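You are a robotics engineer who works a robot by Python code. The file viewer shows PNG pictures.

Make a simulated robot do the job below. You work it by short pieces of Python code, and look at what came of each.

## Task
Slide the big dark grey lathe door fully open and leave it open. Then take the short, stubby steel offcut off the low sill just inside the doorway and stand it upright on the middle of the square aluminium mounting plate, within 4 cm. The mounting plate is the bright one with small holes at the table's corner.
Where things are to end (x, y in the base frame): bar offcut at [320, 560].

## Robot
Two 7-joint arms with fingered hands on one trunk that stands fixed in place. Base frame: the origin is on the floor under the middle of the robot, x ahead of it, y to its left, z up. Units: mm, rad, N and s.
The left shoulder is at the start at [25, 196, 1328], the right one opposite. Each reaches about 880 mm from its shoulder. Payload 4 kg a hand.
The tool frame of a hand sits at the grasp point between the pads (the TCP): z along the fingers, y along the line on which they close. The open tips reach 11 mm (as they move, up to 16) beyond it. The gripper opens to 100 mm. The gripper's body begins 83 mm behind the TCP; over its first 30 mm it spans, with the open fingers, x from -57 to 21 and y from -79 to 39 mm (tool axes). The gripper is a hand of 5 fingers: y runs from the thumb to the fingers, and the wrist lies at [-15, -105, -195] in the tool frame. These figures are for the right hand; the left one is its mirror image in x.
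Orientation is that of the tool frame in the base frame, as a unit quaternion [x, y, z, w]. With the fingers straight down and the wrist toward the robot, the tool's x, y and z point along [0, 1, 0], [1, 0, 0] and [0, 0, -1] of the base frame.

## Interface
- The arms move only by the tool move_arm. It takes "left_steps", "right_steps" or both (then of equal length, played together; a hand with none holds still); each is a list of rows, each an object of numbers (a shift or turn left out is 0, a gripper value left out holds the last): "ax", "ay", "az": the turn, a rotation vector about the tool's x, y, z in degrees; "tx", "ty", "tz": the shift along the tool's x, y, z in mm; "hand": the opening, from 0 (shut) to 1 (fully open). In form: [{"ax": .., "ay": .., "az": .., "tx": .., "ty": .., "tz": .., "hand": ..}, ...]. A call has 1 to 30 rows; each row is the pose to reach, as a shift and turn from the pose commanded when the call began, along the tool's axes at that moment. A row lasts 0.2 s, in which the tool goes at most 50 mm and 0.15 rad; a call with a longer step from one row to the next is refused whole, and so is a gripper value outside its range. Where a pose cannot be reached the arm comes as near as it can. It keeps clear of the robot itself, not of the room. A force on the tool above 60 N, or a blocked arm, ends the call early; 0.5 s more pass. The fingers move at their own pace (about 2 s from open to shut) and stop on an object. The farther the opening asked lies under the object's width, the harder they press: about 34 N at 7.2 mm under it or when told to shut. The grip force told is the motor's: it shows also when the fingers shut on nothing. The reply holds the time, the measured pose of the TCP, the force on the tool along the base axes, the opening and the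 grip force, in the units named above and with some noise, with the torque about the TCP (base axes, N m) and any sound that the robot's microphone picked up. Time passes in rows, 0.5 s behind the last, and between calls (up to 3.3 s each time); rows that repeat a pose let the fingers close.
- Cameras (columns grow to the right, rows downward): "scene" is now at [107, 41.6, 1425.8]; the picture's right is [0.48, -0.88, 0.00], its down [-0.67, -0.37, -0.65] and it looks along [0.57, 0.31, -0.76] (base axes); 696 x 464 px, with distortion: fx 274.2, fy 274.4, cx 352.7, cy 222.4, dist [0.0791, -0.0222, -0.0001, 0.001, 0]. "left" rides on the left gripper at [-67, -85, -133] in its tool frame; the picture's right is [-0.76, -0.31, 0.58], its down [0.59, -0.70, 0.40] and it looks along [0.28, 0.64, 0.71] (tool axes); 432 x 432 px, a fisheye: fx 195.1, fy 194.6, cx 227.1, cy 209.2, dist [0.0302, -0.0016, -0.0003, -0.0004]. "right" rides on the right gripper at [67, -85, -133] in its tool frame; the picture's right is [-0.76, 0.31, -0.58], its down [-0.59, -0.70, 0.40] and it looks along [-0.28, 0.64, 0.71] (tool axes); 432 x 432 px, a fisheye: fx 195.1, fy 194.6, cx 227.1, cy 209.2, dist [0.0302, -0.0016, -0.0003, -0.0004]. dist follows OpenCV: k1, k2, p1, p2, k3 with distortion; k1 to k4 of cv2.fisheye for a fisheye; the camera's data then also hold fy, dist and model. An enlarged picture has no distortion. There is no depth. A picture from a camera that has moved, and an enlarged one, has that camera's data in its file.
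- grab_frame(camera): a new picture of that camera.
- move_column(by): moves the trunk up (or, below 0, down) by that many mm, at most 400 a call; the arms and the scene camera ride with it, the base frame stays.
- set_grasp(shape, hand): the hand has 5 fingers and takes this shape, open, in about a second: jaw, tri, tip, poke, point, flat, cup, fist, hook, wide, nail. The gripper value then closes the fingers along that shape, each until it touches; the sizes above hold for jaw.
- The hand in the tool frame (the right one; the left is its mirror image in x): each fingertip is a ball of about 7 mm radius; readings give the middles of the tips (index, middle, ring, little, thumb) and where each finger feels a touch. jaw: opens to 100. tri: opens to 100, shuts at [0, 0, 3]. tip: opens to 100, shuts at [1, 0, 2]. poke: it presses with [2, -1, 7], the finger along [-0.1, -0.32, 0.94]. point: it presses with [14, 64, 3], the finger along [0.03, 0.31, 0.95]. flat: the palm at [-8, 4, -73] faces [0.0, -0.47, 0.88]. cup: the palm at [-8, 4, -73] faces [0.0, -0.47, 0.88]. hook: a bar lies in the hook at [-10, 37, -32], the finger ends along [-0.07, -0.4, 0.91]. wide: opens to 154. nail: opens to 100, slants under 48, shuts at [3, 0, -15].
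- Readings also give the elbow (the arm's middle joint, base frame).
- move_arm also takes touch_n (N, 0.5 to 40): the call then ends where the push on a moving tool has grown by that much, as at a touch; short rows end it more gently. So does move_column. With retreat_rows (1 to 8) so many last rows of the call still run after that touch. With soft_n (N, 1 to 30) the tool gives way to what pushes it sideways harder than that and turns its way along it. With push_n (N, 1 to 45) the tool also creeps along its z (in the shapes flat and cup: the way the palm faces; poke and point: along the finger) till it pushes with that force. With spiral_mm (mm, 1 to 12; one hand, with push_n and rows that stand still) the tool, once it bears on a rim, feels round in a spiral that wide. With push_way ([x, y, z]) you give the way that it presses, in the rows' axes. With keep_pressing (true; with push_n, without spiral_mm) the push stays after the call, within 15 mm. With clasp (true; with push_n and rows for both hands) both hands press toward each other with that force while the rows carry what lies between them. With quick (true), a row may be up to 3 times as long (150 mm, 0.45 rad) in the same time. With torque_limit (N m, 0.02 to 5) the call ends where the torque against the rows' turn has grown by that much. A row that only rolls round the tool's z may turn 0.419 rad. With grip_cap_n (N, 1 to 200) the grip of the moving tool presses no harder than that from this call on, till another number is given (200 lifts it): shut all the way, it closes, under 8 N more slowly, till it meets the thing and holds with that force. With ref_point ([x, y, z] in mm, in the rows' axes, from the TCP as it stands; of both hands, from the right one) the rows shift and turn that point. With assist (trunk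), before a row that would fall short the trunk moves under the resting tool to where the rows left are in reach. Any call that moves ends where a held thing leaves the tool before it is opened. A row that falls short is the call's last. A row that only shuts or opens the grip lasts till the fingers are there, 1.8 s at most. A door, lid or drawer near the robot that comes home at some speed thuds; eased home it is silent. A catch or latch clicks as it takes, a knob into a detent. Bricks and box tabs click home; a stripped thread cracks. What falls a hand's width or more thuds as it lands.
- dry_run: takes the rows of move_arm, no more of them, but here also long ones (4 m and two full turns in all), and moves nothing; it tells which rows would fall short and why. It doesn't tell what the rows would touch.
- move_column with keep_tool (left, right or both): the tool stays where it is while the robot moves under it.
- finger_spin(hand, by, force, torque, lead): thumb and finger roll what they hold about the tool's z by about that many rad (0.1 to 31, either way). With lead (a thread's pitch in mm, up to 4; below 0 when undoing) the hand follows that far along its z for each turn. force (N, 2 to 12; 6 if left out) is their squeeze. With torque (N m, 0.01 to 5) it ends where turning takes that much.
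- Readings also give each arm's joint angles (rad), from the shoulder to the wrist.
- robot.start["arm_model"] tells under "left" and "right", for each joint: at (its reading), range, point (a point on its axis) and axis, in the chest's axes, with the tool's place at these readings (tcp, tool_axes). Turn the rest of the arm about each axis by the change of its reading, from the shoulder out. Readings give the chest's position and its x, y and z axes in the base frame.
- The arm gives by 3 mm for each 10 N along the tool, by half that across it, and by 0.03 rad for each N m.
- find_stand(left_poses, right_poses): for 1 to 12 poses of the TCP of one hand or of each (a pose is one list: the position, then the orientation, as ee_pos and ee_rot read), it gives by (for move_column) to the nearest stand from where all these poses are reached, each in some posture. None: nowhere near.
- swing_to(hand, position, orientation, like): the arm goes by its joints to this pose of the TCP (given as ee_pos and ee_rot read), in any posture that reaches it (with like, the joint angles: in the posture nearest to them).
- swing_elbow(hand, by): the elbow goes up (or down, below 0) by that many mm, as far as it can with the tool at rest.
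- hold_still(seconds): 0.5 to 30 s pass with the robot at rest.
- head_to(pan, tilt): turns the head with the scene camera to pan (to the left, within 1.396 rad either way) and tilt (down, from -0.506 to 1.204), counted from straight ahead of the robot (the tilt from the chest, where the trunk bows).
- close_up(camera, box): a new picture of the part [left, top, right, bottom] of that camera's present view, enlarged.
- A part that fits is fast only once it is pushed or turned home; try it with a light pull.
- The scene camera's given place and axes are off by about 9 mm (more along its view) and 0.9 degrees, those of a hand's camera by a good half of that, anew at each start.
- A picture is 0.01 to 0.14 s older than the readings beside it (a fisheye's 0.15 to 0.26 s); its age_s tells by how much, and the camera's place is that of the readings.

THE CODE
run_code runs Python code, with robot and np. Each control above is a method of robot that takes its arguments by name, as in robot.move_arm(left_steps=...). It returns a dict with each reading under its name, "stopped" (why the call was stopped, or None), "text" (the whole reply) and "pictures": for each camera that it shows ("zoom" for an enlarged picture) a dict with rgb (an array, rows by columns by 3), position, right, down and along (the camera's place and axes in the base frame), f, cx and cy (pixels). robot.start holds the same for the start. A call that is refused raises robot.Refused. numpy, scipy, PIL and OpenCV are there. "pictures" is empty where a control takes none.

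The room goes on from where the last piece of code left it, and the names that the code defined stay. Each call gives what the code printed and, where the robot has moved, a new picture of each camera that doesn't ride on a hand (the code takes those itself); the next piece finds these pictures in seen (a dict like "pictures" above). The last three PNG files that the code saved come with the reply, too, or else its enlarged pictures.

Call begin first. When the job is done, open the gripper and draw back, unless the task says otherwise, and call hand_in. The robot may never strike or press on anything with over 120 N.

Request:
begin()

```text
The code runs in /workdir/runs/start0.
clock: 0.0
left_ee_pos: [327.4, 466.9, 1308.6]
left_ee_rot: [0.708, 0.706, 0.0, 0.0]
left_ft_force: [0.1, 0.8, 0.7]
left_ft_torque: [-0.04, 0.03, 0.0]
left_gripper_width: 100.2
left_finger_force: 0.0
left_shape: jaw
left_fingertips: [[-6.3, 54.9, 0.6], [10.6, 57.1, 3.4], [27.5, 57.9, 0.3], [43.1, 53.0, -21.3], [-0.2, -57.6, 3.1]]
left_joint angles: [-0.138, 1.288, 1.021, 2.075, 1.492, -1.84, 0.267]
left_elbow: [26.4, 534.3, 1254.6]
right_ee_pos: [500.2, 78.8, 1396.9]
right_ee_rot: [0.707, 0.707, -0.001, 0.0]
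right_ft_force: [-0.2, -0.1, 0.5]
right_ft_torque: [0.01, -0.01, -0.01]
right_gripper_width: 100.1
right_finger_force: 0.1
right_shape: jaw
right_fingertips: [[6.0, 54.7, 0.0], [-11.0, 56.8, 4.0], [-28.7, 58.1, 0.4], [-42.7, 53.2, -20.0], [-0.4, -58.5, 3.2]]
right_joint angles: [2.077, 0.188, -1.4, 1.506, -1.733, 1.702, -1.845]
right_elbow: [324.6, -228.1, 1492.6]
trunk travel left (down, up): [-525.0, 222.0]
chest position: [5.3, 0.9, 1328.1]
chest axes: [[0.9999, -0.0001, -0.0155], [0.0001, 1.0, -0.0002], [0.0155, 0.0002, 0.9999]]
head pan, tilt: [0.503, 0.864]
at 0 s; pictures: scene
```

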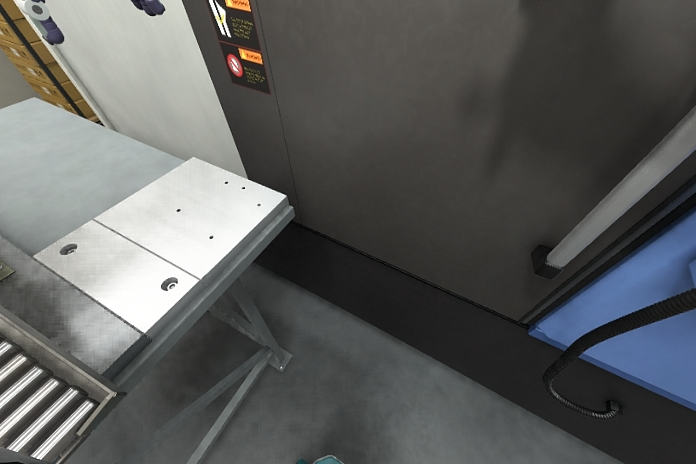

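```python
import pprint
from PIL import Image
print(robot.start.keys())
pprint.pprint(robot.start['arm_model'])
print({k:v for k,v in robot.start['pictures']['scene'].items() if k!='rgb'})
def save(p,name,scale=1):
    im=Image.fromarray(np.asarray(p['rgb']).astype(np.uint8))
    if scale!=1: im=im.resize((int(im.width*scale),int(im.height*scale)),Image.LANCZOS)
    im.save(name)
P={}
def grab(cam,name,scale=1.5):
    r=robot.grab_frame(camera=cam)
    p=r['pictures'][cam]; P[name]=p; save(p,name+'.png',scale); return p
grab('left','l0',2);grab('right','r0',2)
r=robot.head_to(pan=0,tilt=0.35)
print(r['text'])
```

```text
dict_keys(['stopped', 'text', 'clock', 'left_ee_pos', 'left_ee_rot', 'left_ft_force', 'left_ft_torque', 'left_gripper_width', 'left_finger_force', 'left_shape', 'left_fingertips', 'left_joint angles', 'left_elbow', 'right_ee_pos', 'right_ee_rot', 'right_ft_force', 'right_ft_torque', 'right_gripper_width', 'right_finger_force', 'right_shape', 'right_fingertips', 'right_joint angles', 'right_elbow', 'trunk travel left (down, up)', 'chest position', 'chest axes', 'head pan, tilt', 'pictures', 'arm_model'])
{'left': {'at': [-0.13753,
                 1.28805,
                 1.02032,
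                 2.07467,
                 1.49313,
                 -1.83975,
                 0.26773],
          'axis': [[0.0, -1.0, -0.0002],
                   [0.9906, 0.0, -0.1367],
                   [0.0381, -0.9604, 0.2761],
                   [0.7756, -0.1458, -0.6142],
                   [-0.5702, 0.2556, -0.7807],
                   [-0.2098, -0.9642, -0.1624],
                   [-0.6142, 0.0007, 0.7891]],
          'point': [[19.5, 125.0, 0.3],
                    [19.5, 195.9, 0.3],
                    [15.6, 294.8, -28.1],
                    [25.6, 532.8, -72.0],
                    [91.7, 535.9, 10.7],
                    [214.5, 480.9, 178.9],
                    [248.3, 480.8, 135.5]],
          'range': [[-1.15192, 2.96706],
                    [-0.40143, 2.56563],
                    [-2.56563, 2.56563],
                    [0.03491, 2.51327],
                    [-2.86234, 2.86234],
                    [-2.00713, 2.00713],
                    [-3.00197, 3.00197]],
          'slides': [False, False, False, False, False, False, False],
          'tcp': [322.7, 465.7, -14.4],
          'tool_axes': [[0.0011, 1.0, -0.0001],
                        [0.9999, -0.0011, 0.0156],
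                        [0.0156, -0.0001, -0.9999]]},
 'right': {'at': [2.07694,
                  0.18815,
                  -1.39923,
                  1.50692,
                  -1.73276,
                  1.70205,
                  -1.84534],
           'axis': [[0.0, -1.0, -0.0002],
                    [0.4852, 0.0002, -0.8744],
                    [0.859, -0.1871, 0.4766],
                    [-0.506, -0.1678, 0.8461],
                    [0.133, 0.954, 0.2687],
                    [-0.7595, 0.2723, -0.5908],
                    [0.6139, -0.0003, -0.7894]],
           'point': [[19.5, -125.5, 0.3],
                     [19.5, -196.4, 0.2],
                     [108.0, -215.7, 49.3],
                     [316.7, -231.2, 171.1],
                     [356.1, -142.0, 212.3],
                     [384.8, 63.5, 270.2],
                     [418.5, 63.5, 226.8]],
           'range': [[-1.15192, 2.96706],
                     [-0.40143, 2.56563],
                     [-2.56563, 2.56563],
                     [0.03491, 2.51327],
                     [-2.86234, 2.86234],
                     [-2.00713, 2.00713],
                     [-3.00197, 3.00197]],
           'slides': [False, False, False, False, False, False, False],
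           'tcp': [492.9, 78.4, 76.9],
           'tool_axes': [[0.0011, 1.0, 0.0004],
                         [0.9999, -0.0011, 0.0152],
                         [0.0152, 0.0004, -0.9999]]}}
{'position': array([ 107. ,   41.6, 1425.8]), 'right': array([ 0.482 , -0.8762,  0.    ]), 'down': array([-0.6669, -0.3669, -0.6485]), 'along': array([ 0.5682,  0.3126, -0.7612]), 'f': 274.2, 'cx': 352.7, 'cy': 222.4, 'fy': 274.4, 'dist': array([ 0.0791, -0.0222, -0.0001,  0.001 ,  0.    ]), 'model': 'radial', 'age_s': 0.046}
clock: 1.3
left_ee_pos: [327.4, 466.9, 1308.6]
left_ee_rot: [0.708, 0.706, 0.0, 0.0]
left_ft_force: [0.0, 0.1, 0.4]
left_ft_torque: [0.0, -0.01, 0.01]
left_gripper_width: 100.2
left_finger_force: 0.0
left_shape: jaw
left_fingertips: [[-6.3, 54.9, 0.6], [10.6, 57.1, 3.4], [27.5, 57.9, 0.3], [43.1, 53.0, -21.3], [-0.2, -57.6, 3.1]]
left_joint angles: [-0.138, 1.288, 1.021, 2.075, 1.494, -1.84, 0.267]
left_elbow: [26.4, 534.3, 1254.6]
right_ee_pos: [500.2, 78.7, 1396.9]
right_ee_rot: [0.707, 0.707, -0.001, 0.0]
right_ft_force: [-1.5, 0.3, -0.9]
right_ft_torque: [0.0, -0.02, -0.01]
right_gripper_width: 100.1
right_finger_force: 0.1
right_shape: jaw
right_fingertips: [[6.0, 54.7, 0.0], [-11.0, 56.8, 4.0], [-28.7, 58.1, 0.4], [-42.7, 53.2, -20.0], [-0.4, -58.5, 3.2]]
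right_joint angles: [2.077, 0.188, -1.4, 1.506, -1.733, 1.702, -1.845]
right_elbow: [324.6, -228.1, 1492.6]
trunk travel left (down, up): [-525.0, 222.0]
chest position: [5.3, 0.8, 1328.1]
chest axes: [[0.9999, -0.0001, -0.0155], [0.0001, 1.0, -0.0002], [0.0155, 0.0002, 0.9999]]
head pan, tilt: [-0.002, 0.351]
at 1 s; pictures: scene, l0.png, r0.png
```

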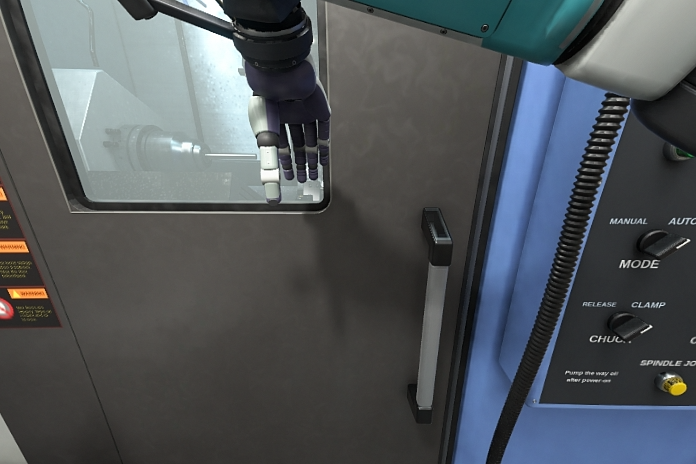

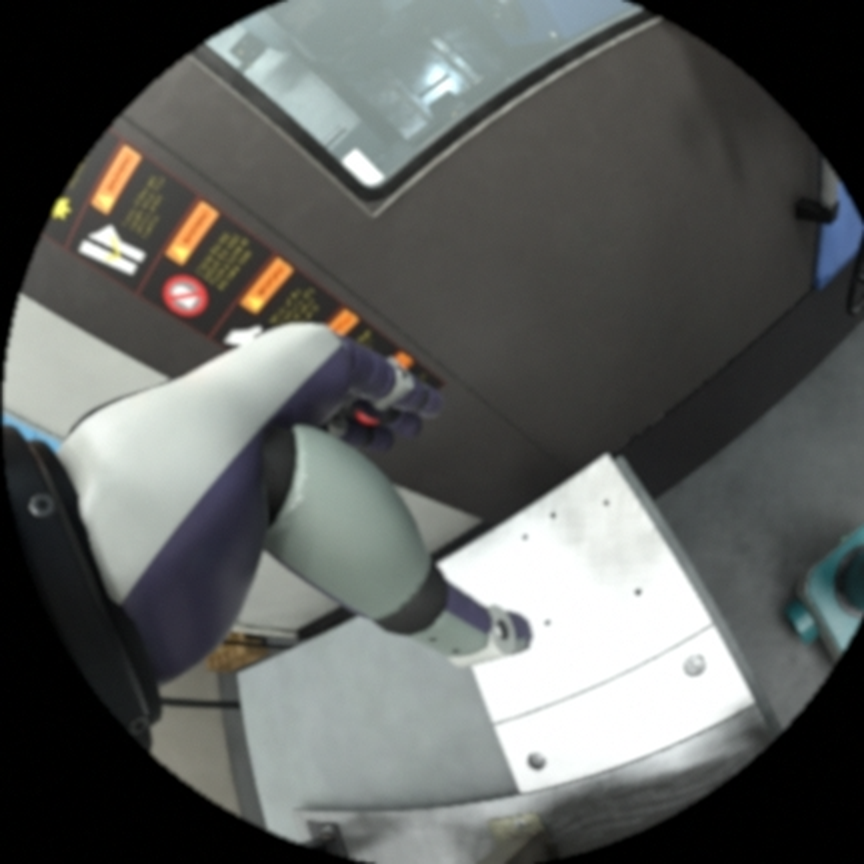

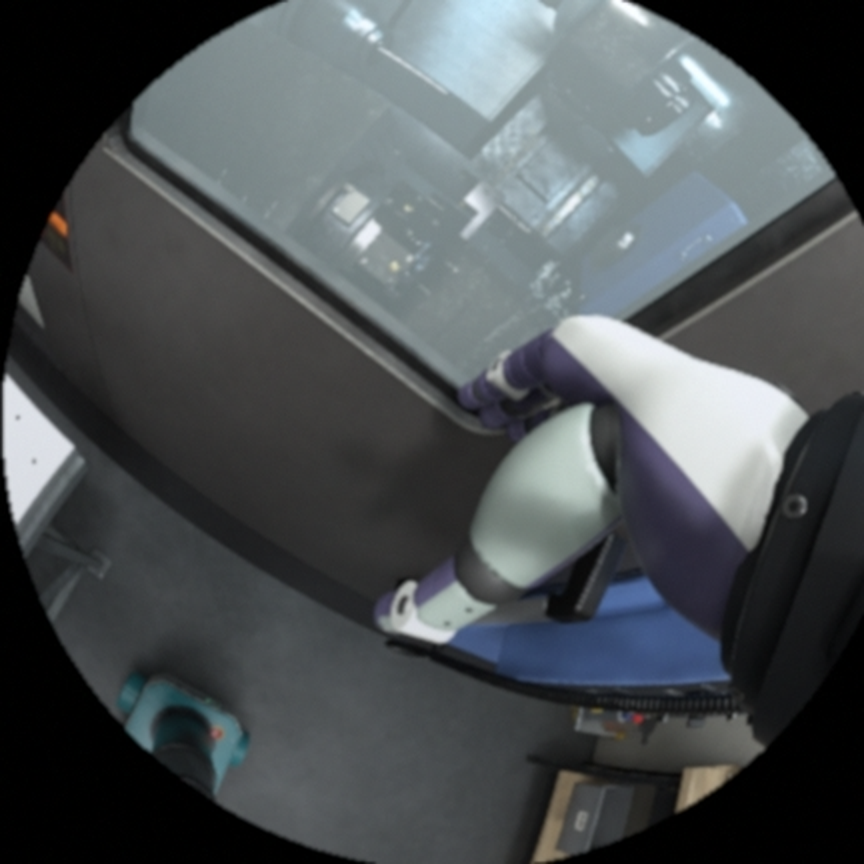

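```python
import cv2
from scipy.spatial.transform import Rotation as Rot
np.set_printoptions(precision=3,suppress=True,linewidth=150)
P['s0']=robot.start['pictures']['scene']; P['s1']=seen['scene']
def Kof(p): return np.array([[p['f'],0,p['cx']],[0,p.get('fy',p['f']),p['cy']],[0,0,1.]])
def Rof(p): return np.array([p['right'],p['down'],p['along']]).T
def ray(p,uv):
    pt=np.array([[uv]],float); K=Kof(p)
    d=p.get('dist')
    if d is None: n=cv2.undistortPoints(pt,K,None)
    elif p.get('model')=='radial': n=cv2.undistortPointsIter(pt,K,np.array(d),None,None,(3,100,1e-9))
    else: n=cv2.fisheye.undistortPoints(pt,K,np.array(d)[:4])
    v=Rof(p)@np.array([n[0,0,0],n[0,0,1],1.]); return np.array(p['position'],float),v/np.linalg.norm(v)
def proj(p,X):
    X=np.atleast_2d(np.array(X,float)); c=(X-np.array(p['position']))@Rof(p); K=Kof(p); d=p.get('dist')
    if d is None: u=cv2.projectPoints(c,np.zeros(3),np.zeros(3),K,None)[0]
    elif p.get('model')=='radial': u=cv2.projectPoints(c,np.zeros(3),np.zeros(3),K,np.array(d))[0]
    else: u=cv2.fisheye.projectPoints(c[None],np.zeros(3),np.zeros(3),K,np.array(d)[:4])[0]
    return u.reshape(-1,2)
def tri(obs):
    A=np.zeros((3,3));b=np.zeros(3);rs=[]
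    for p,uv in obs:
        o,v=ray(P[p] if isinstance(p,str) else p,uv); M=np.eye(3)-np.outer(v,v);A+=M;b+=M@o;rs.append((o,M))
    X=np.linalg.solve(A,b); return X,[round(float(np.linalg.norm(M@(X-o))),1) for o,M in rs]
def hit(p,uv,ax,val):
    o,v=ray(P[p] if isinstance(p,str) else p,uv); return o+v*(val-o[ax])/v[ax]
print(P['s1']['position'],P['l0']['model'])
robot.head_to(pan=0.8,tilt=0.2); grab('scene','s2')
robot.head_to(pan=-0.6,tilt=0.6); grab('scene','s3')
robot.head_to(pan=0,tilt=0.75); grab('scene','s4')
print(tri([('s0',(193,157)),('l0',(439/2,566/2))]))
print(tri([('s0',(287,195)),('l0',(609/2,455/2))]))
print(tri([('s0',(211.5,237)),('l0',(638/2,592/2))]))
print(tri([('s1',(70,212)),('l0',(375/2,216/2)),('r0',(104/2,150/2))]))
print(tri([('s1',(425,415)),('l0',(828/2,214/2))]))
```

```text
[ 137.     0.1 1476. ] fisheye
(array([442.681, 700.433, 976.62 ]), [4.8, 4.8])
(array([453.487, 411.879, 963.446]), [1.5, 1.5])
(array([281.12 , 469.452, 962.357]), [5.7, 5.7])
(array([ 582.389,  436.75 , 1332.426]), [14.7, 2.7, 12.7])
(array([ 528.548, -139.846,  946.722]), [8.3, 8.3])
at 6 s; pictures: scene, s2.png, s3.png, s4.png
```

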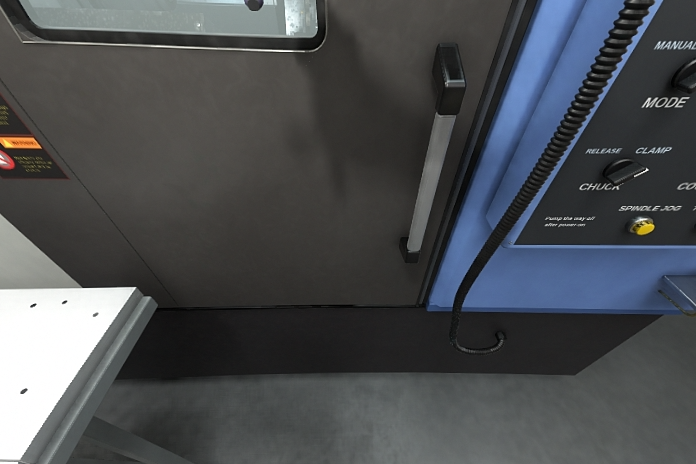

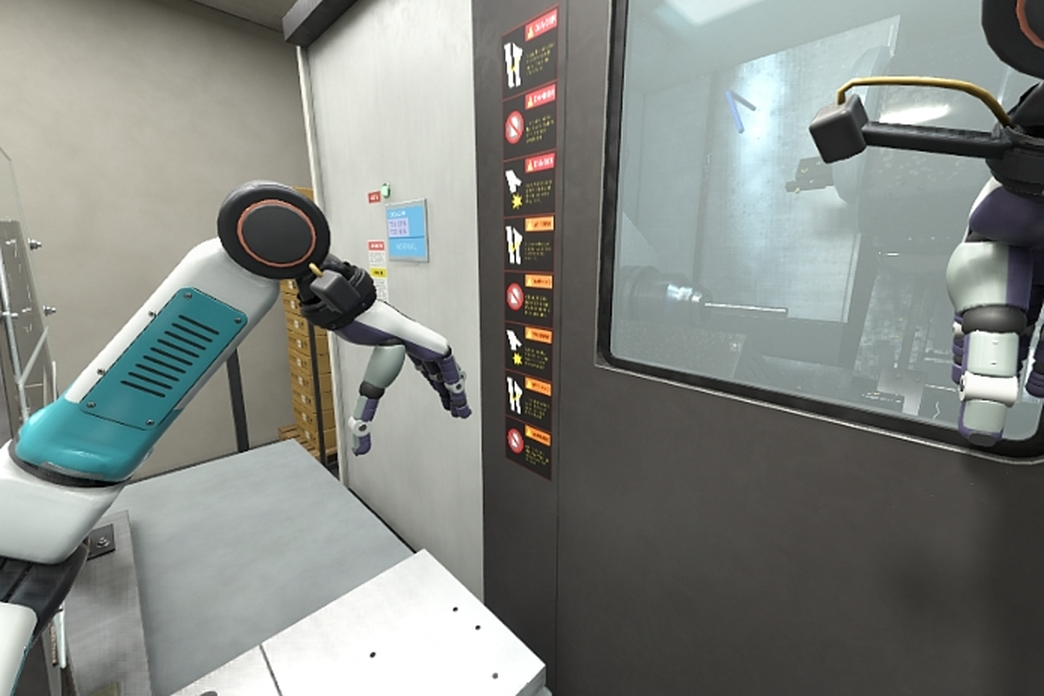

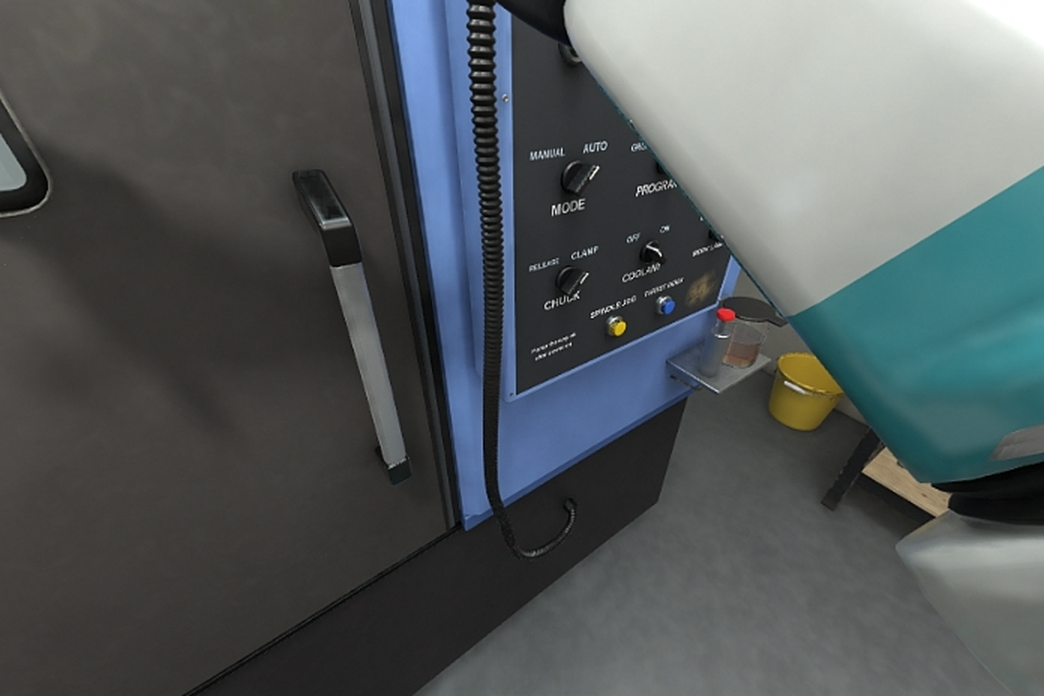

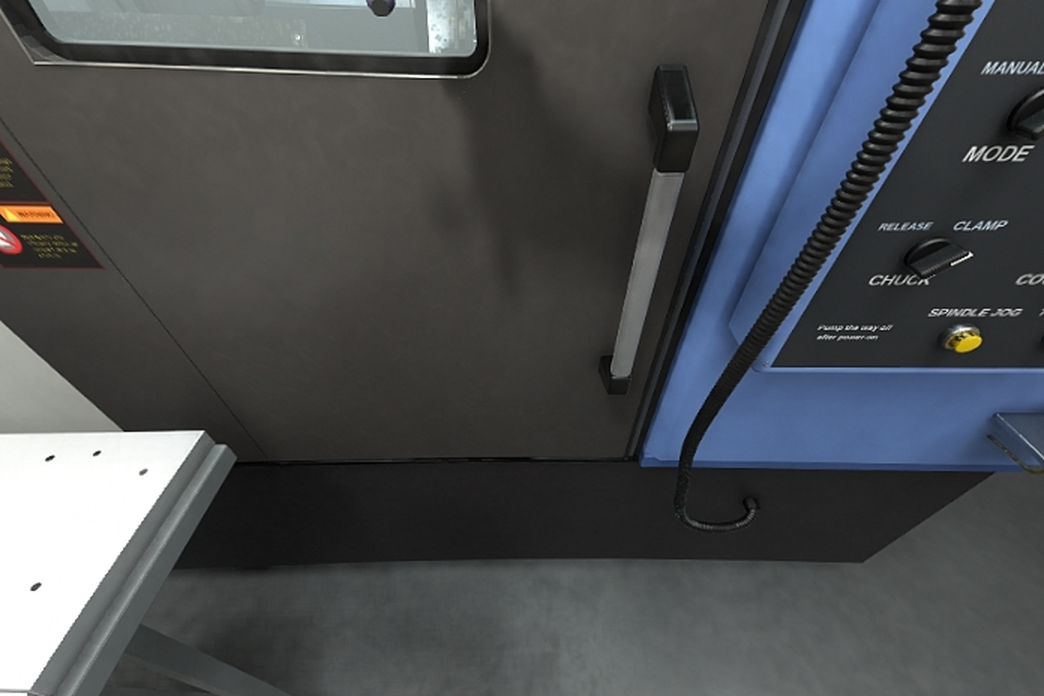

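```python
def zoom(cam,box,name,scale=1):
    r=robot.close_up(camera=cam,box=list(box)); p=r['pictures']['zoom']; P[name]=p; save(p,name+'.png',scale); return p
S={}
def upd(r,show=True,hands=('left','right')):
    S.update({k:v for k,v in r.items() if k not in('pictures',)})
    if show:
        print('t',r.get('clock'),'stopped:',r['stopped'])
        for h in hands:
            if h+'_ee_pos' in r:
                print(' ',h,r[h+'_ee_pos'],r[h+'_ee_rot'],'F',r[h+'_ft_force'],'T',r[h+'_ft_torque'],'w',r[h+'_gripper_width'],'gf',r[h+'_finger_force'],'\n     q',r[h+'_joint angles'],'elb',r[h+'_elbow'])
        known=('clock','left_','right_','trunk travel','chest','head pan')
        for l in r['text'].split('\n'):
            if not l.startswith(known) or 'touch' in l: print('  >',l)
    return r
upd(robot.head_to(pan=-0.3,tilt=0.6))
p=grab('scene','s5',1)
print(proj(p,[[530,-140,1330],[530,-140,950]]))
```

```text
t 7.4 stopped: None
  left [327.4, 466.9, 1308.6] [0.708, 0.706, 0.0, 0.0] F [-0.4, 0.8, 0.7] T [0.02, 0.04, -0.02] w 100.2 gf 0.1 
     q [-0.138, 1.288, 1.021, 2.075, 1.494, -1.84, 0.267] elb [26.4, 534.3, 1254.6]
  right [500.2, 78.8, 1396.9] [0.707, 0.707, -0.001, 0.0] F [-0.3, 0.0, -0.4] T [-0.01, 0.04, 0.01] w 100.1 gf 0.0 
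     q [2.077, 0.188, -1.4, 1.506, -1.733, 1.702, -1.845] elb [324.6, -228.1, 1492.6]
[[343.92  130.083]
 [346.894 299.495]]
at 7 s; pictures: scene, s5.png
```

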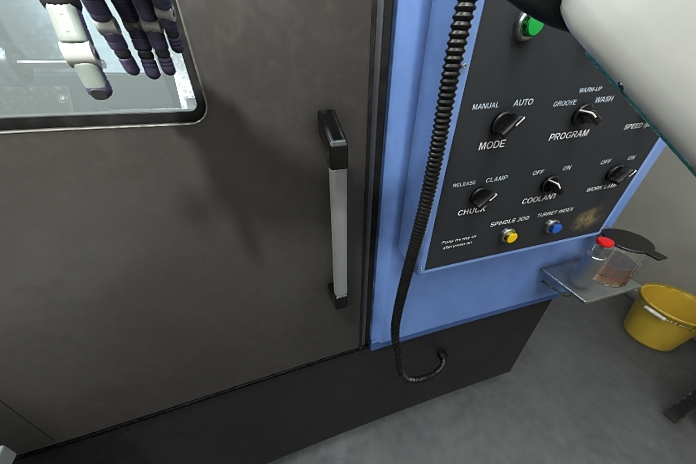

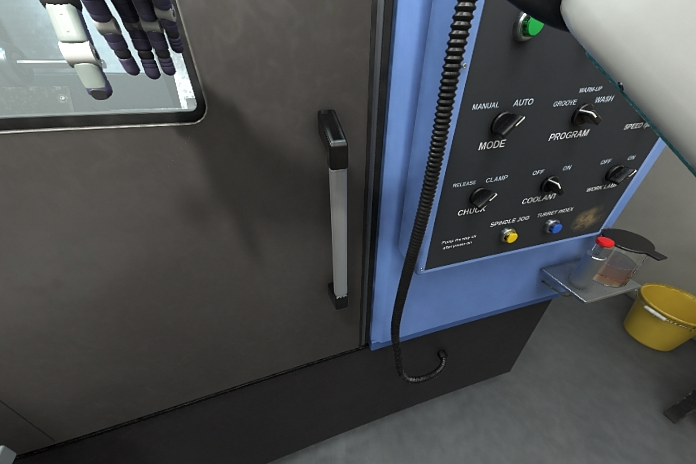

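```python
zoom('scene',(290,95,390,195),'h_top_a'); zoom('scene',(290,245,390,345),'h_bot_a')
print(P['h_top_a']['rgb'].shape)
AM=robot.start['arm_model']
def chest():
    return np.array(S['chest position']),np.array(S['chest axes']).T
def fk(h,q,cp=None,cR=None,full=False):
    m=AM[h]
    if cp is None: cp,c2=chest(); cR=c2 if cR is None else cR
    if cR is None: cR=chest()[1]
    R=np.eye(3);t=np.zeros(3);pts=[];axs=[]
    for i in range(7):
        a=np.array(m['axis'][i]);a=a/np.linalg.norm(a);p=np.array(m['point'][i])
        pts.append(cp+cR@(R@p+t));axs.append(cR@R@a)
        Ri=Rot.from_rotvec(a*(q[i]-m['at'][i])).as_matrix()
        t=R@(p-Ri@p)+t;R=R@Ri
    pos=cp+cR@(R@np.array(m['tcp'])+t);RR=cR@R@np.array(m['tool_axes']).T
    return (pos,RR,np.array(pts),np.array(axs)) if full else (pos,RR)
for h in('left','right'):
    pos,RR,pts,axs=fk(h,S[h+'_joint angles'],full=True);print(pos,Rot.from_matrix(RR).as_quat());print(pts)
def cur(h): return np.array(S[h+'_ee_pos'],float),Rot.from_quat(S[h+'_ee_rot']).as_matrix()
def mkrows(h,way,step=40,astep=0.13,hand=None):
    p0,R0=cur(h);rows=[];pa,Ra=p0,R0
    for pb,Rb in way:
        pb=pa if pb is None else np.array(pb,float);Rb=Ra if Rb is None else Rb
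        rv=Rot.from_matrix(Ra.T@Rb).as_rotvec()
        n=max(1,int(np.ceil(max(np.linalg.norm(pb-pa)/step,np.linalg.norm(rv)/astep))))
        for i in range(1,n+1):
            s=i/n;p=pa+(pb-pa)*s;R=Ra@Rot.from_rotvec(rv*s).as_matrix()
            t=R0.T@(p-p0);a=np.degrees(Rot.from_matrix(R0.T@R).as_rotvec())
            row=dict(tx=float(t[0]),ty=float(t[1]),tz=float(t[2]),ax=float(a[0]),ay=float(a[1]),az=float(a[2]))
            if hand is not None: row['hand']=hand
            rows.append(row)
        pa,Ra=pb,Rb
    return rows
def dry(h,way,**k):
    r=robot.dry_run(**{h+'_steps':mkrows(h,way,**k)});print(r['text']);return r
def go(h,way,step=40,astep=0.13,hand=None,hold=0,**kw):
    rows=mkrows(h,way,step,astep,hand); rows+= [rows[-1]]*hold
    return upd(robot.move_arm(**{h+'_steps':rows},**kw),hands=(h,))
dry('right',[([380,0,1397],None)])
```

```text
(460, 696, 3)
[ 327.617  466.318 1308.605] [ 0.708  0.706 -0.    -0.   ]
[[  24.815  125.798 1328.073]
 [  24.822  196.698 1328.059]
 [  20.478  295.591 1299.699]
 [  29.782  533.583 1255.598]
 [  97.139  536.673 1337.281]
 [ 222.489  481.654 1503.588]
 [ 255.603  481.511 1459.66 ]]
[ 499.698   79.026 1397.236] [ 0.708  0.706 -0.    -0.   ]
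[[  24.79  -124.702 1328.123]
 [  24.782 -195.602 1328.037]
 [ 114.031 -214.886 1375.771]
 [ 324.603 -230.342 1494.321]
 [ 364.747 -141.167 1534.853]
 [ 394.583   64.328 1592.196]
 [ 427.607   64.269 1548.278]]
every row is in reach
right fingertips at the last pose, as now bent (base frame): [[434.0, 6.0, 1397.0], [436.0, -11.0, 1393.0], [436.0, -28.0, 1397.0], [432.0, -43.0, 1418.0], [321.0, 0.0, 1394.0]]
at 7 s; pictures: scene, h_top_a.png, h_bot_a.png
```

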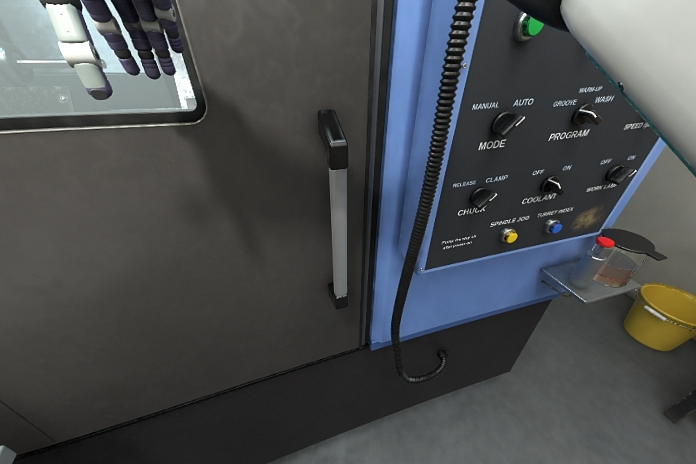

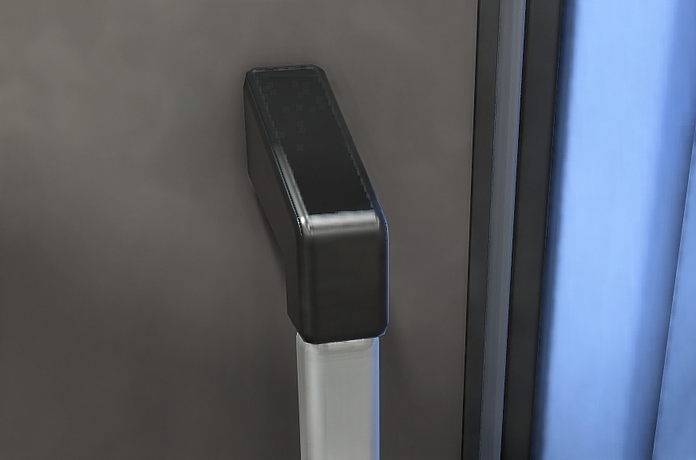

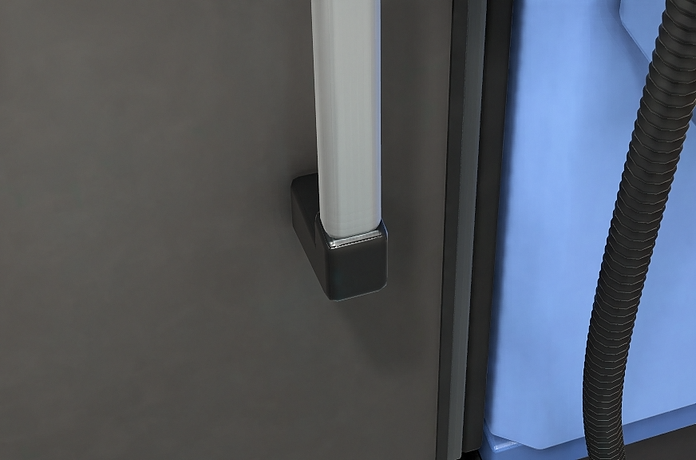

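```python
go('right',[([400,40,1397],None)])
upd(robot.move_column(by=-180))
upd(robot.head_to(pan=-0.3,tilt=0.4))
p=grab('scene','s6',1)
u=proj(p,[[520,-130,1290],[520,-130,950]]);print(u)
zoom('scene',(u[0,0]-50,u[0,1]-50,u[0,0]+50,u[0,1]+50),'h_top_b'); zoom('scene',(u[1,0]-50,u[1,1]-50,u[1,0]+50,u[1,1]+50),'h_bot_b')
print(S['chest position'],S['chest axes'])
```

```text
t 8.5 stopped: None
  right [397.9, 38.3, 1395.5] [0.707, 0.707, 0.002, 0.0] F [0.1, 0.4, -0.2] T [-0.01, -0.05, -0.01] w 100.1 gf 0.0 
     q [2.201, 0.353, -1.391, 1.895, -1.546, 1.738, -1.597] elb [294.9, -281.7, 1523.9]
  > right joints allow a turn about the tool's z of: [1.396, -1.222]
t 11.4 stopped: the arm was blocked (no touch is felt); the commanded pose is now the measured one
  left [333.9, 462.9, 1204.8] [0.708, 0.706, 0.006, -0.004] F [0.4, 0.0, -0.2] T [-0.04, -0.02, 0.0] w 100.2 gf 0.2 
     q [0.112, 1.258, 0.883, 2.087, 1.461, -1.936, 0.272] elb [57.9, 533.1, 1136.1]
  right [399.3, 40.1, 1278.1] [0.708, 0.706, 0.0, 0.0] F [-0.1, 0.4, 0.1] T [-0.02, 0.01, 0.04] w 100.1 gf 0.0 
     q [2.143, 0.335, -1.292, 1.929, -1.599, 1.834, -1.566] elb [319.1, -280.7, 1389.2]
  > the left forearm leant on something, up to 47 N
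  > stops so far: 1
  > stopped: the arm was blocked (no touch is felt); the commanded pose is now the measured one
t 12.5 stopped: None
  left [334.1, 462.5, 1204.7] [0.708, 0.706, 0.006, -0.004] F [0.4, 0.1, 0.5] T [-0.03, -0.04, 0.01] w 100.2 gf 0.1 
     q [0.112, 1.257, 0.883, 2.089, 1.459, -1.936, 0.272] elb [57.9, 533.1, 1136.1]
  right [399.7, 39.6, 1277.9] [0.708, 0.706, -0.001, 0.0] F [0.0, -0.2, -0.8] T [0.0, 0.01, 0.0] w 100.1 gf 0.1 
     q [2.143, 0.335, -1.292, 1.929, -1.599, 1.834, -1.566] elb [319.1, -280.7, 1389.2]
  > stops so far: 1
[[341.208 160.445]
 [344.065 344.374]]
[15.4, 0.3, 1218.3] [[0.9987, -0.0001, -0.051], [0.0001, 1.0, -0.0001], [0.051, 0.0001, 0.9987]]
at 12 s; pictures: scene, s6.png, h_top_b.png, h_bot_b.png
```

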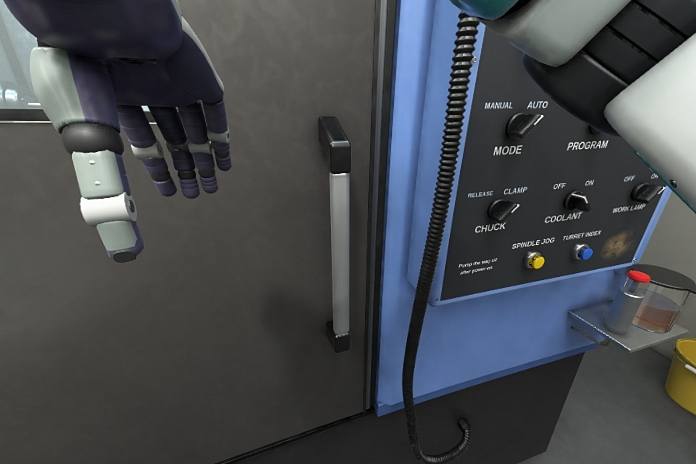

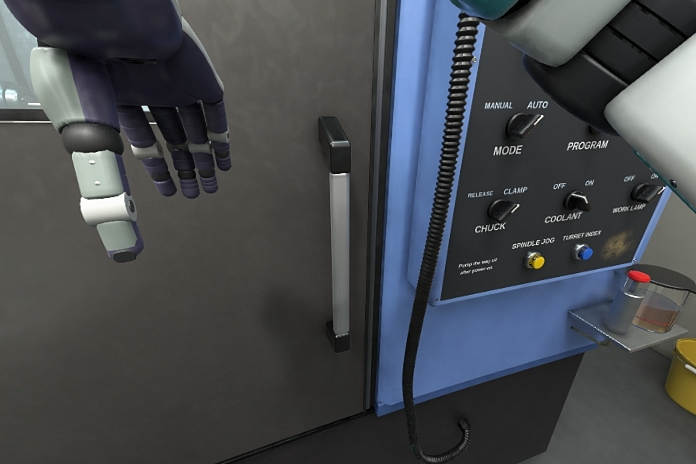

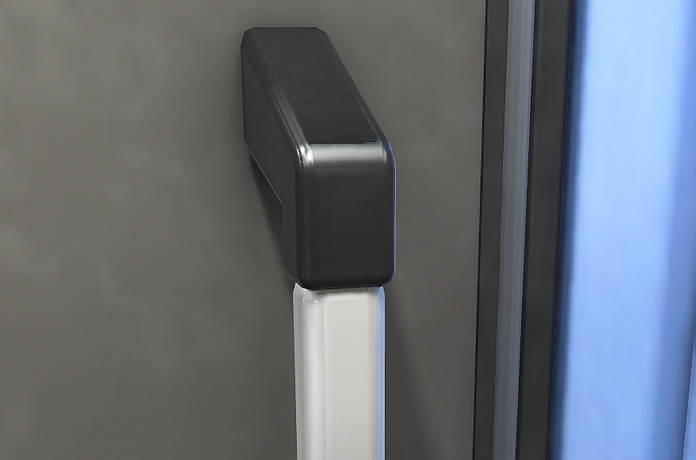

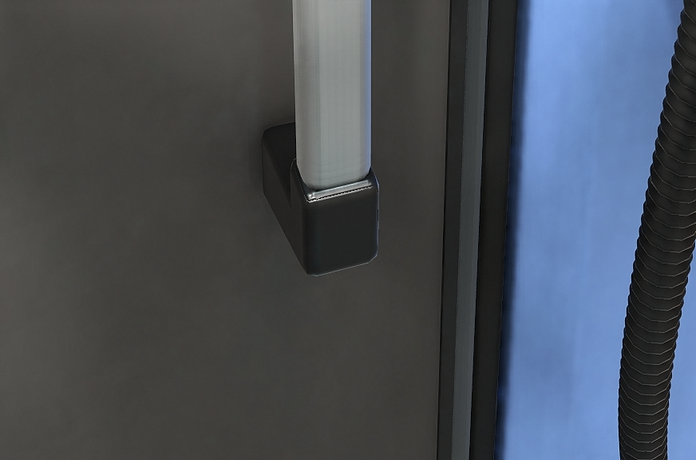

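```python
upd(robot.move_column(by=110))
upd(robot.head_to(pan=1.39,tilt=0.55),False)
grab('scene','s7',1.5)
print(S['chest position'],S['chest axes'])
print(tri([('h_top_a',(340,343)),('h_top_b',(342,289))]))
print(tri([('h_top_a',(303,218)),('h_top_b',(305,150))]))
print(tri([('h_top_a',(283,66)),('h_top_b',(283,27))]))
print(tri([('h_bot_a',(331,243)),('h_bot_b',(309,197))]))
```

```text
t 14.4 stopped: None
  left [334.4, 463.1, 1313.8] [0.708, 0.706, 0.006, -0.004] F [-0.4, -0.7, 0.1] T [0.0, 0.0, -0.02] w 100.2 gf 0.0 
     q [0.281, 1.211, 0.716, 2.068, 1.396, -1.995, 0.258] elb [72.0, 522.4, 1232.4]
  right [401.2, 40.1, 1387.0] [0.708, 0.706, -0.001, 0.0] F [0.4, 0.0, 0.6] T [-0.01, 0.0, 0.03] w 100.1 gf 0.1 
     q [2.061, 0.325, -1.264, 1.906, -1.642, 1.862, -1.595] elb [318.5, -277.7, 1489.5]
  > stops so far: 1
[4.0, 0.4, 1327.9] [[0.9999, -0.0001, -0.0155], [0.0001, 1.0, -0.0002], [0.0155, 0.0002, 0.9999]]
(array([ 523.274, -128.269, 1270.826]), [0.4, 0.4])
(array([ 533.707, -119.968, 1311.486]), [0.7, 0.7])
(array([ 601.932, -129.805, 1343.797]), [0.1, 0.1])
(array([ 541.824, -119.055,  951.084]), [0.7, 0.7])
at 17 s; pictures: scene, s7.png
```

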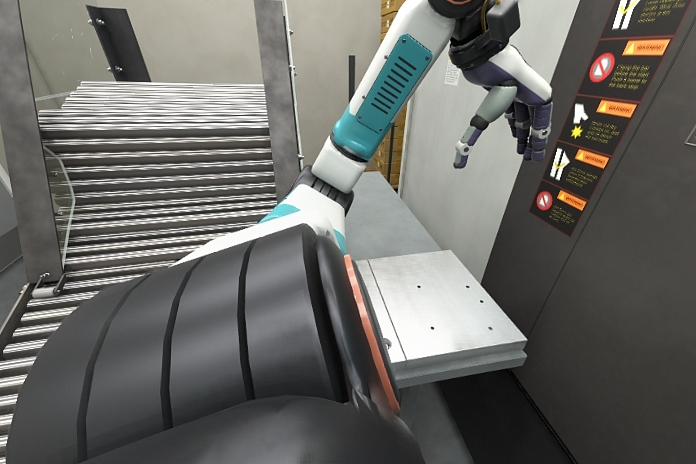

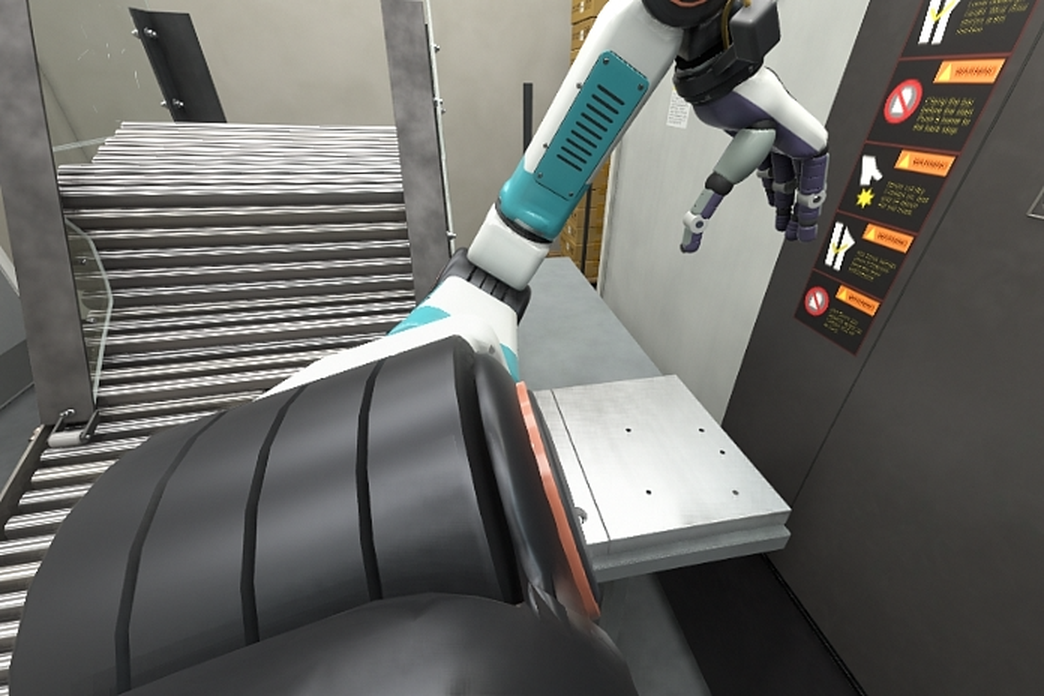

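```python
from scipy.optimize import least_squares
def lims(h): 
    r=np.array(AM[h]['range']);return r[:,0],r[:,1]
def ik(h,pos,R,q0,cp=None,cR=None,wq=0.0,elb=None,we=0.05):
    lo,hi=lims(h);q=np.clip(np.array(q0,float),lo+1e-3,hi-1e-3)
    for it in range(120):
        p,RR,pts,axs=fk(h,q,cp,cR,True)
        e=np.r_[(pos-p)/300,Rot.from_matrix(R@RR.T).as_rotvec()]
        J=np.vstack([np.cross(axs,p-pts).T/300,axs.T])
        if np.linalg.norm(e)<1e-4: break
        act=np.ones(7,bool)
        for k in range(3):
            Jw=J*act
            dq=Jw.T@np.linalg.solve(Jw@Jw.T+1e-3*np.eye(6),e)
            bad=((q<=lo+2e-3)&(dq<0))|((q>=hi-2e-3)&(dq>0))
            if not bad.any():break
            act&=~bad
        n=np.abs(dq).max()
        if n>0.4:dq*=0.4/n
        q=np.clip(q+dq,lo+1e-3,hi-1e-3)
    return q,np.linalg.norm(e)
rng=np.random.default_rng(0)
def margin(h,q):
    lo,hi=lims(h);return min((q-lo).min(),(hi-q).min())
def sols(h,pos,R,n=20,cp=None,cR=None):
    lo,hi=lims(h);out=[]
    for i in range(n):
        q,e=ik(h,np.array(pos,float),R,lo+(hi-lo)*(0.15+0.7*rng.random(7)),cp,cR)
        if e<2e-3: out.append((margin(h,q),q,fk(h,q,cp,cR,True)[2][3]))
    out.sort(key=lambda x:-x[0]);return out
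def Rz(d): return Rot.from_euler('z',d,degrees=True).as_matrix()
def Ry(d): return Rot.from_euler('y',d,degrees=True).as_matrix()
def Rx(d): return Rot.from_euler('x',d,degrees=True).as_matrix()
RA=np.array([[0,0,-1],[0,1,0],[1,0,0]],float).T
RC=np.array([[0,0,1],[0,-1,0],[1,0,0]],float).T
import time;t=time.time()
for nm,h,R in(('L nat','left',RA),('L nat yaw-20','left',Rz(-20)@RA),('L inv','left',RC),('R nat','right',RC),('R inv','right',RA)):
    print(nm)
    for y in(-130,150,430):
        s=sols(h,[545,y,1200],R,12)
        print('  ',y,len(s),[(round(a,2),b.round(2),c.round()) for a,b,c in s[:1]])
print(time.time()-t)
```

```text
L nat
   -130 4 [(np.float64(0.07), array([ 0.79, -0.33, -1.15,  1.32,  2.06,  1.94, -0.34]), array([ 253.,   59., 1111.]))]
   150 7 [(np.float64(0.26), array([ 0.19, -0.14, -0.39,  2.08,  1.89,  1.15, -0.8 ]), array([109., 137., 999.]))]
   430 6 [(np.float64(0.4), array([ 0.2 ,  0.05,  0.38,  2.11, -0.39, -0.76,  1.84]), array([113., 226., 996.]))]
L nat yaw-20
   -130 7 [(np.float64(0.29), array([ 0.73, -0.11, -1.17,  1.66,  2.2 ,  1.68, -0.41]), array([ 254.,  130., 1080.]))]
   150 8 [(np.float64(0.27), array([ 0.55,  0.66, -0.89,  2.24,  2.5 ,  1.47, -0.36]), array([ 186.,  388., 1092.]))]
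   430 11 [(np.float64(0.45), array([ 0.01,  0.48,  0.36,  2.07,  0.15, -0.64,  1.9 ]), array([  51.,  364., 1028.]))]
L inv
   -130 8 [(np.float64(0.52), array([ 1.16,  0.37, -1.47,  1.99, -0.31, -0.94, -0.13]), array([ 326.,  292., 1193.]))]
   150 10 [(np.float64(0.3), array([ 1.33,  1.21, -1.66,  2.21, -0.73, -0.44,  0.49]), array([ 168.,  506., 1287.]))]
   430 11 [(np.float64(0.82), array([ 1.38,  1.58, -1.7 ,  1.69,  0.47,  0.62, -0.6 ]), array([  49.,  540., 1319.]))]
R nat
   -130 11 [(np.float64(0.41), array([ 0.29,  0.01, -0.56,  2.05, -1.21, -1.37,  2.43]), array([ 141., -182., 1004.]))]
   150 5 [(np.float64(0.03), array([ 0.86, -0.37, -1.21,  1.23,  2.15,  1.98, -0.27]), array([ 262.,  -46., 1130.]))]
   430 0 []
R inv
   -130 9 [(np.float64(0.29), array([ 0.33,  0.79, -0.42,  2.22,  0.58, -0.46, -1.23]), array([ 128., -431., 1099.]))]
   150 5 [(np.float64(0.56), array([ 0.84,  0.23, -1.15,  1.95, -0.26, -0.86, -0.55]), array([ 282., -246., 1106.]))]
   430 0 []
7.230416774749756
at 17 s; pictures: none, as the robot has not moved
```

```python
upd(robot.move_column(by=150),False)
grab('scene','s8',1.5)
upd(robot.head_to(pan=-1.39,tilt=0.7),False)
grab('scene','s9',1.5)
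upd(robot.head_to(pan=0.9,tilt=1.0))
print(S['chest position'],S['chest axes'])
```

```text
t 24.3 stopped: None
  left [333.6, 462.4, 1464.0] [0.708, 0.706, 0.006, -0.004] F [0.1, -0.3, 0.2] T [0.04, -0.01, -0.01] w 100.2 gf 0.1 
     q [0.325, 1.206, 0.665, 2.058, 1.382, -2.007, 0.257] elb [76.2, 527.6, 1384.4]
  right [399.4, 38.4, 1537.8] [0.708, 0.706, -0.001, 0.0] F [-0.1, 0.4, -0.2] T [-0.02, -0.02, -0.02] w 100.1 gf 0.1 
     q [2.04, 0.321, -1.251, 1.89, -1.653, 1.871, -1.611] elb [318.3, -277.3, 1635.0]
  > stops so far: 1
[0.6, 0.2, 1477.1] [[1.0, -0.0001, -0.0016], [0.0001, 1.0, -0.0002], [0.0016, 0.0002, 1.0]]
at 24 s; pictures: scene, s8.png, s9.png
```

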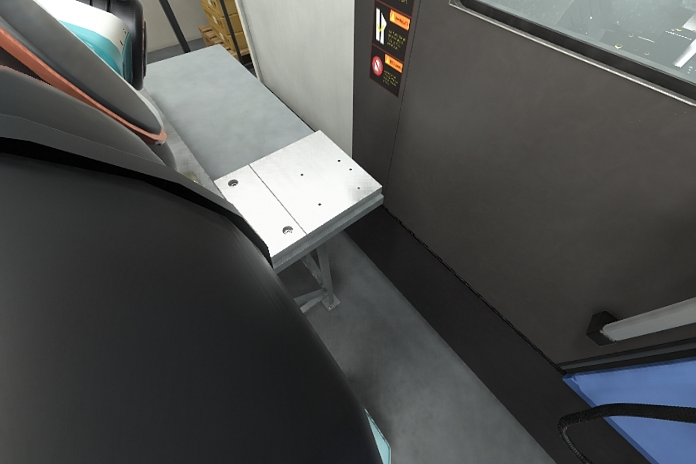

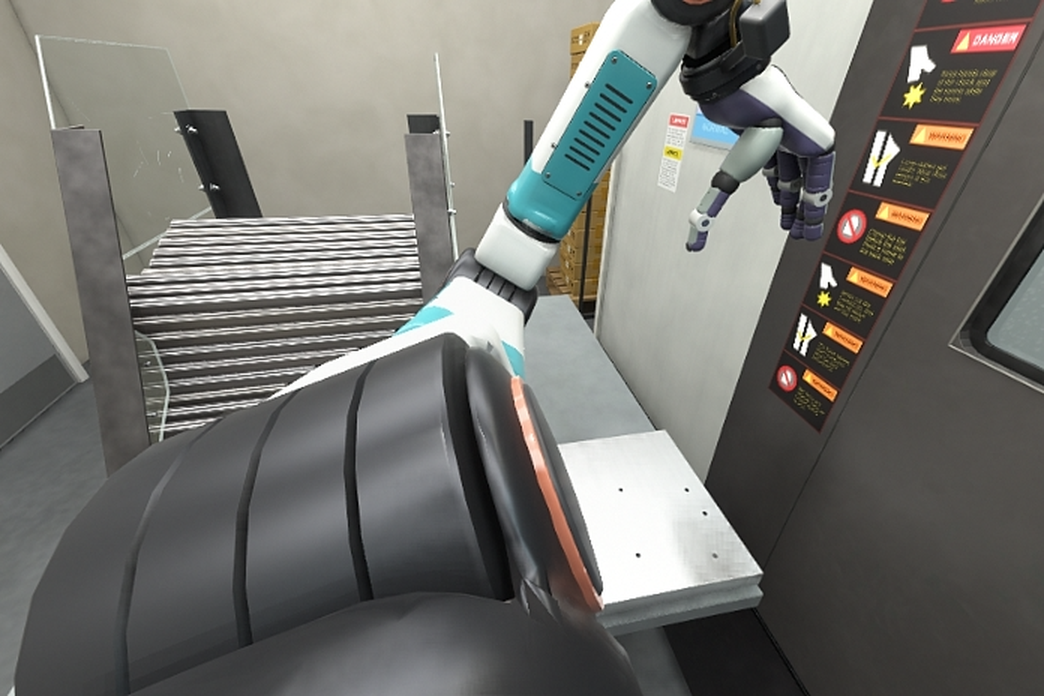

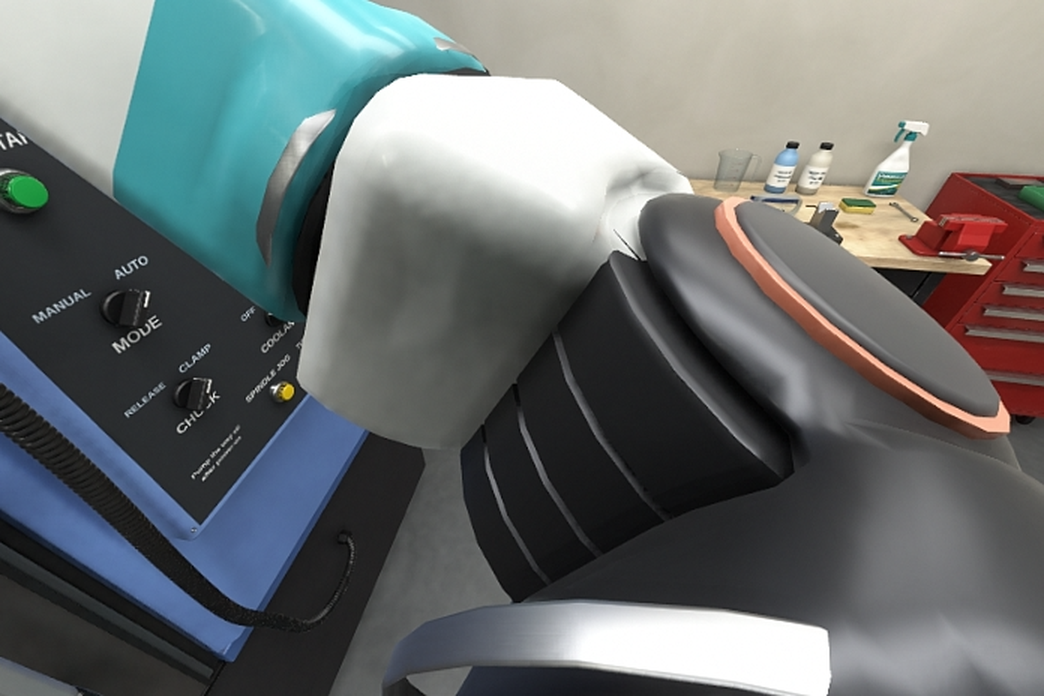

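```python
P['s10']=seen['scene']
def t15(*a,s=1.5): return tri([(n,(u[0]/s,u[1]/s)) for n,u in a])
print('post bolt top',t15(('s7',(437,47)),('s8',(448,133))))
print('post bolt 2',t15(('s7',(441,105)),('s8',(451,184))))
print('ramp far left',t15(('s7',(122,122)),('s8',(171,220))))
print('ramp far right',t15(('s7',(396,128)),('s8',(412,214))))
print('left post bottom',t15(('s7',(41,423)),('s8',(108,476))))
print('plate far corner',t15(('s7',(677,375)),('s8',(665,430))))
print('plate near corner',t15(('s7',(790,510)),('s8',(762,573))))
print('plate near corner',tri([('s0',(287,195)),('s10',(382,185)),('s7',(790/1.5,510/1.5)),('s8',(762/1.5,573/1.5)),('l0',(609/2,455/2))]))
print('yellow btn',tri([('s5',(511,237)),('s6',(537,261)),('s9',(286/1.5,393/1.5))]))
print('panel corner',tri([('s5',(425,268)),('s6',(441,300)),('s9',(199/1.5,524/1.5))]))
print('door bottom right',tri([('s5',(362,346)),('s6',(366,411)),('s0',(520,322))]))
print('window corner',tri([('s1',(70,212)),('s8',(949/1.5,344/1.5)),('s7',(1028/1.5,215/1.5)),('s4',(34/1.5,64/1.5))]))
for nm,uv in(('conv corner',(118,395)),('conv',(0,305)),('dark plate c',(150,335)),('dark plate c2',(0,237))):
    print(nm,[hit('s0',uv,2,z).round() for z in(960,1020,1080)])
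for uv in((193,157),(287,195),(200,279),(93,219)): print(hit('s0',uv,2,963))
```

```text
post bolt top (array([  55.068, 1121.645, 1498.592]), [0.3, 0.3])
post bolt 2 (array([  50.439, 1069.597, 1404.912]), [0.7, 0.7])
ramp far left (array([-426.636,  932.547, 1383.563]), [0.8, 0.8])
ramp far right (array([ -31.135,  946.967, 1376.651]), [0.6, 0.6])
left post bottom (array([-610.206,  754.717,  974.904]), [9.6, 9.6])
plate far corner (array([450.483, 685.839, 962.864]), [1.6, 1.6])
plate near corner (array([452.969, 388.864, 963.404]), [0.2, 0.2])
plate near corner (array([458.467, 405.194, 956.211]), [11.0, 6.6, 11.3, 11.9, 6.4])
yellow btn (array([ 441.095, -428.832, 1133.773]), [6.5, 10.5, 16.0])
panel corner (array([ 449.966, -264.701, 1089.351]), [5.7, 13.6, 17.7])
door bottom right (array([ 500.182, -169.391,  793.747]), [4.2, 6.2, 2.3])
window corner (array([ 519.929,  383.884, 1356.277]), [7.4, 12.0, 8.9, 2.4])
conv corner [array([ 17., 368., 960.]), array([  29.,  326., 1020.]), array([  41.,  284., 1080.])]
conv [array([  7., 667., 960.]), array([  20.,  586., 1020.]), array([  33.,  506., 1080.])]
dark plate c [array([ 90., 404., 960.]), array([  92.,  357., 1020.]), array([  94.,  310., 1080.])]
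dark plate c2 [array([ 79., 836., 960.]), array([  83.,  733., 1020.]), array([  86.,  631., 1080.])]
[447.557 720.636 963.   ]
[452.062 412.287 963.   ]
[195.814 413.026 963.   ]
[193.025 722.925 963.   ]
at 24 s; pictures: none, as the robot has not moved
```

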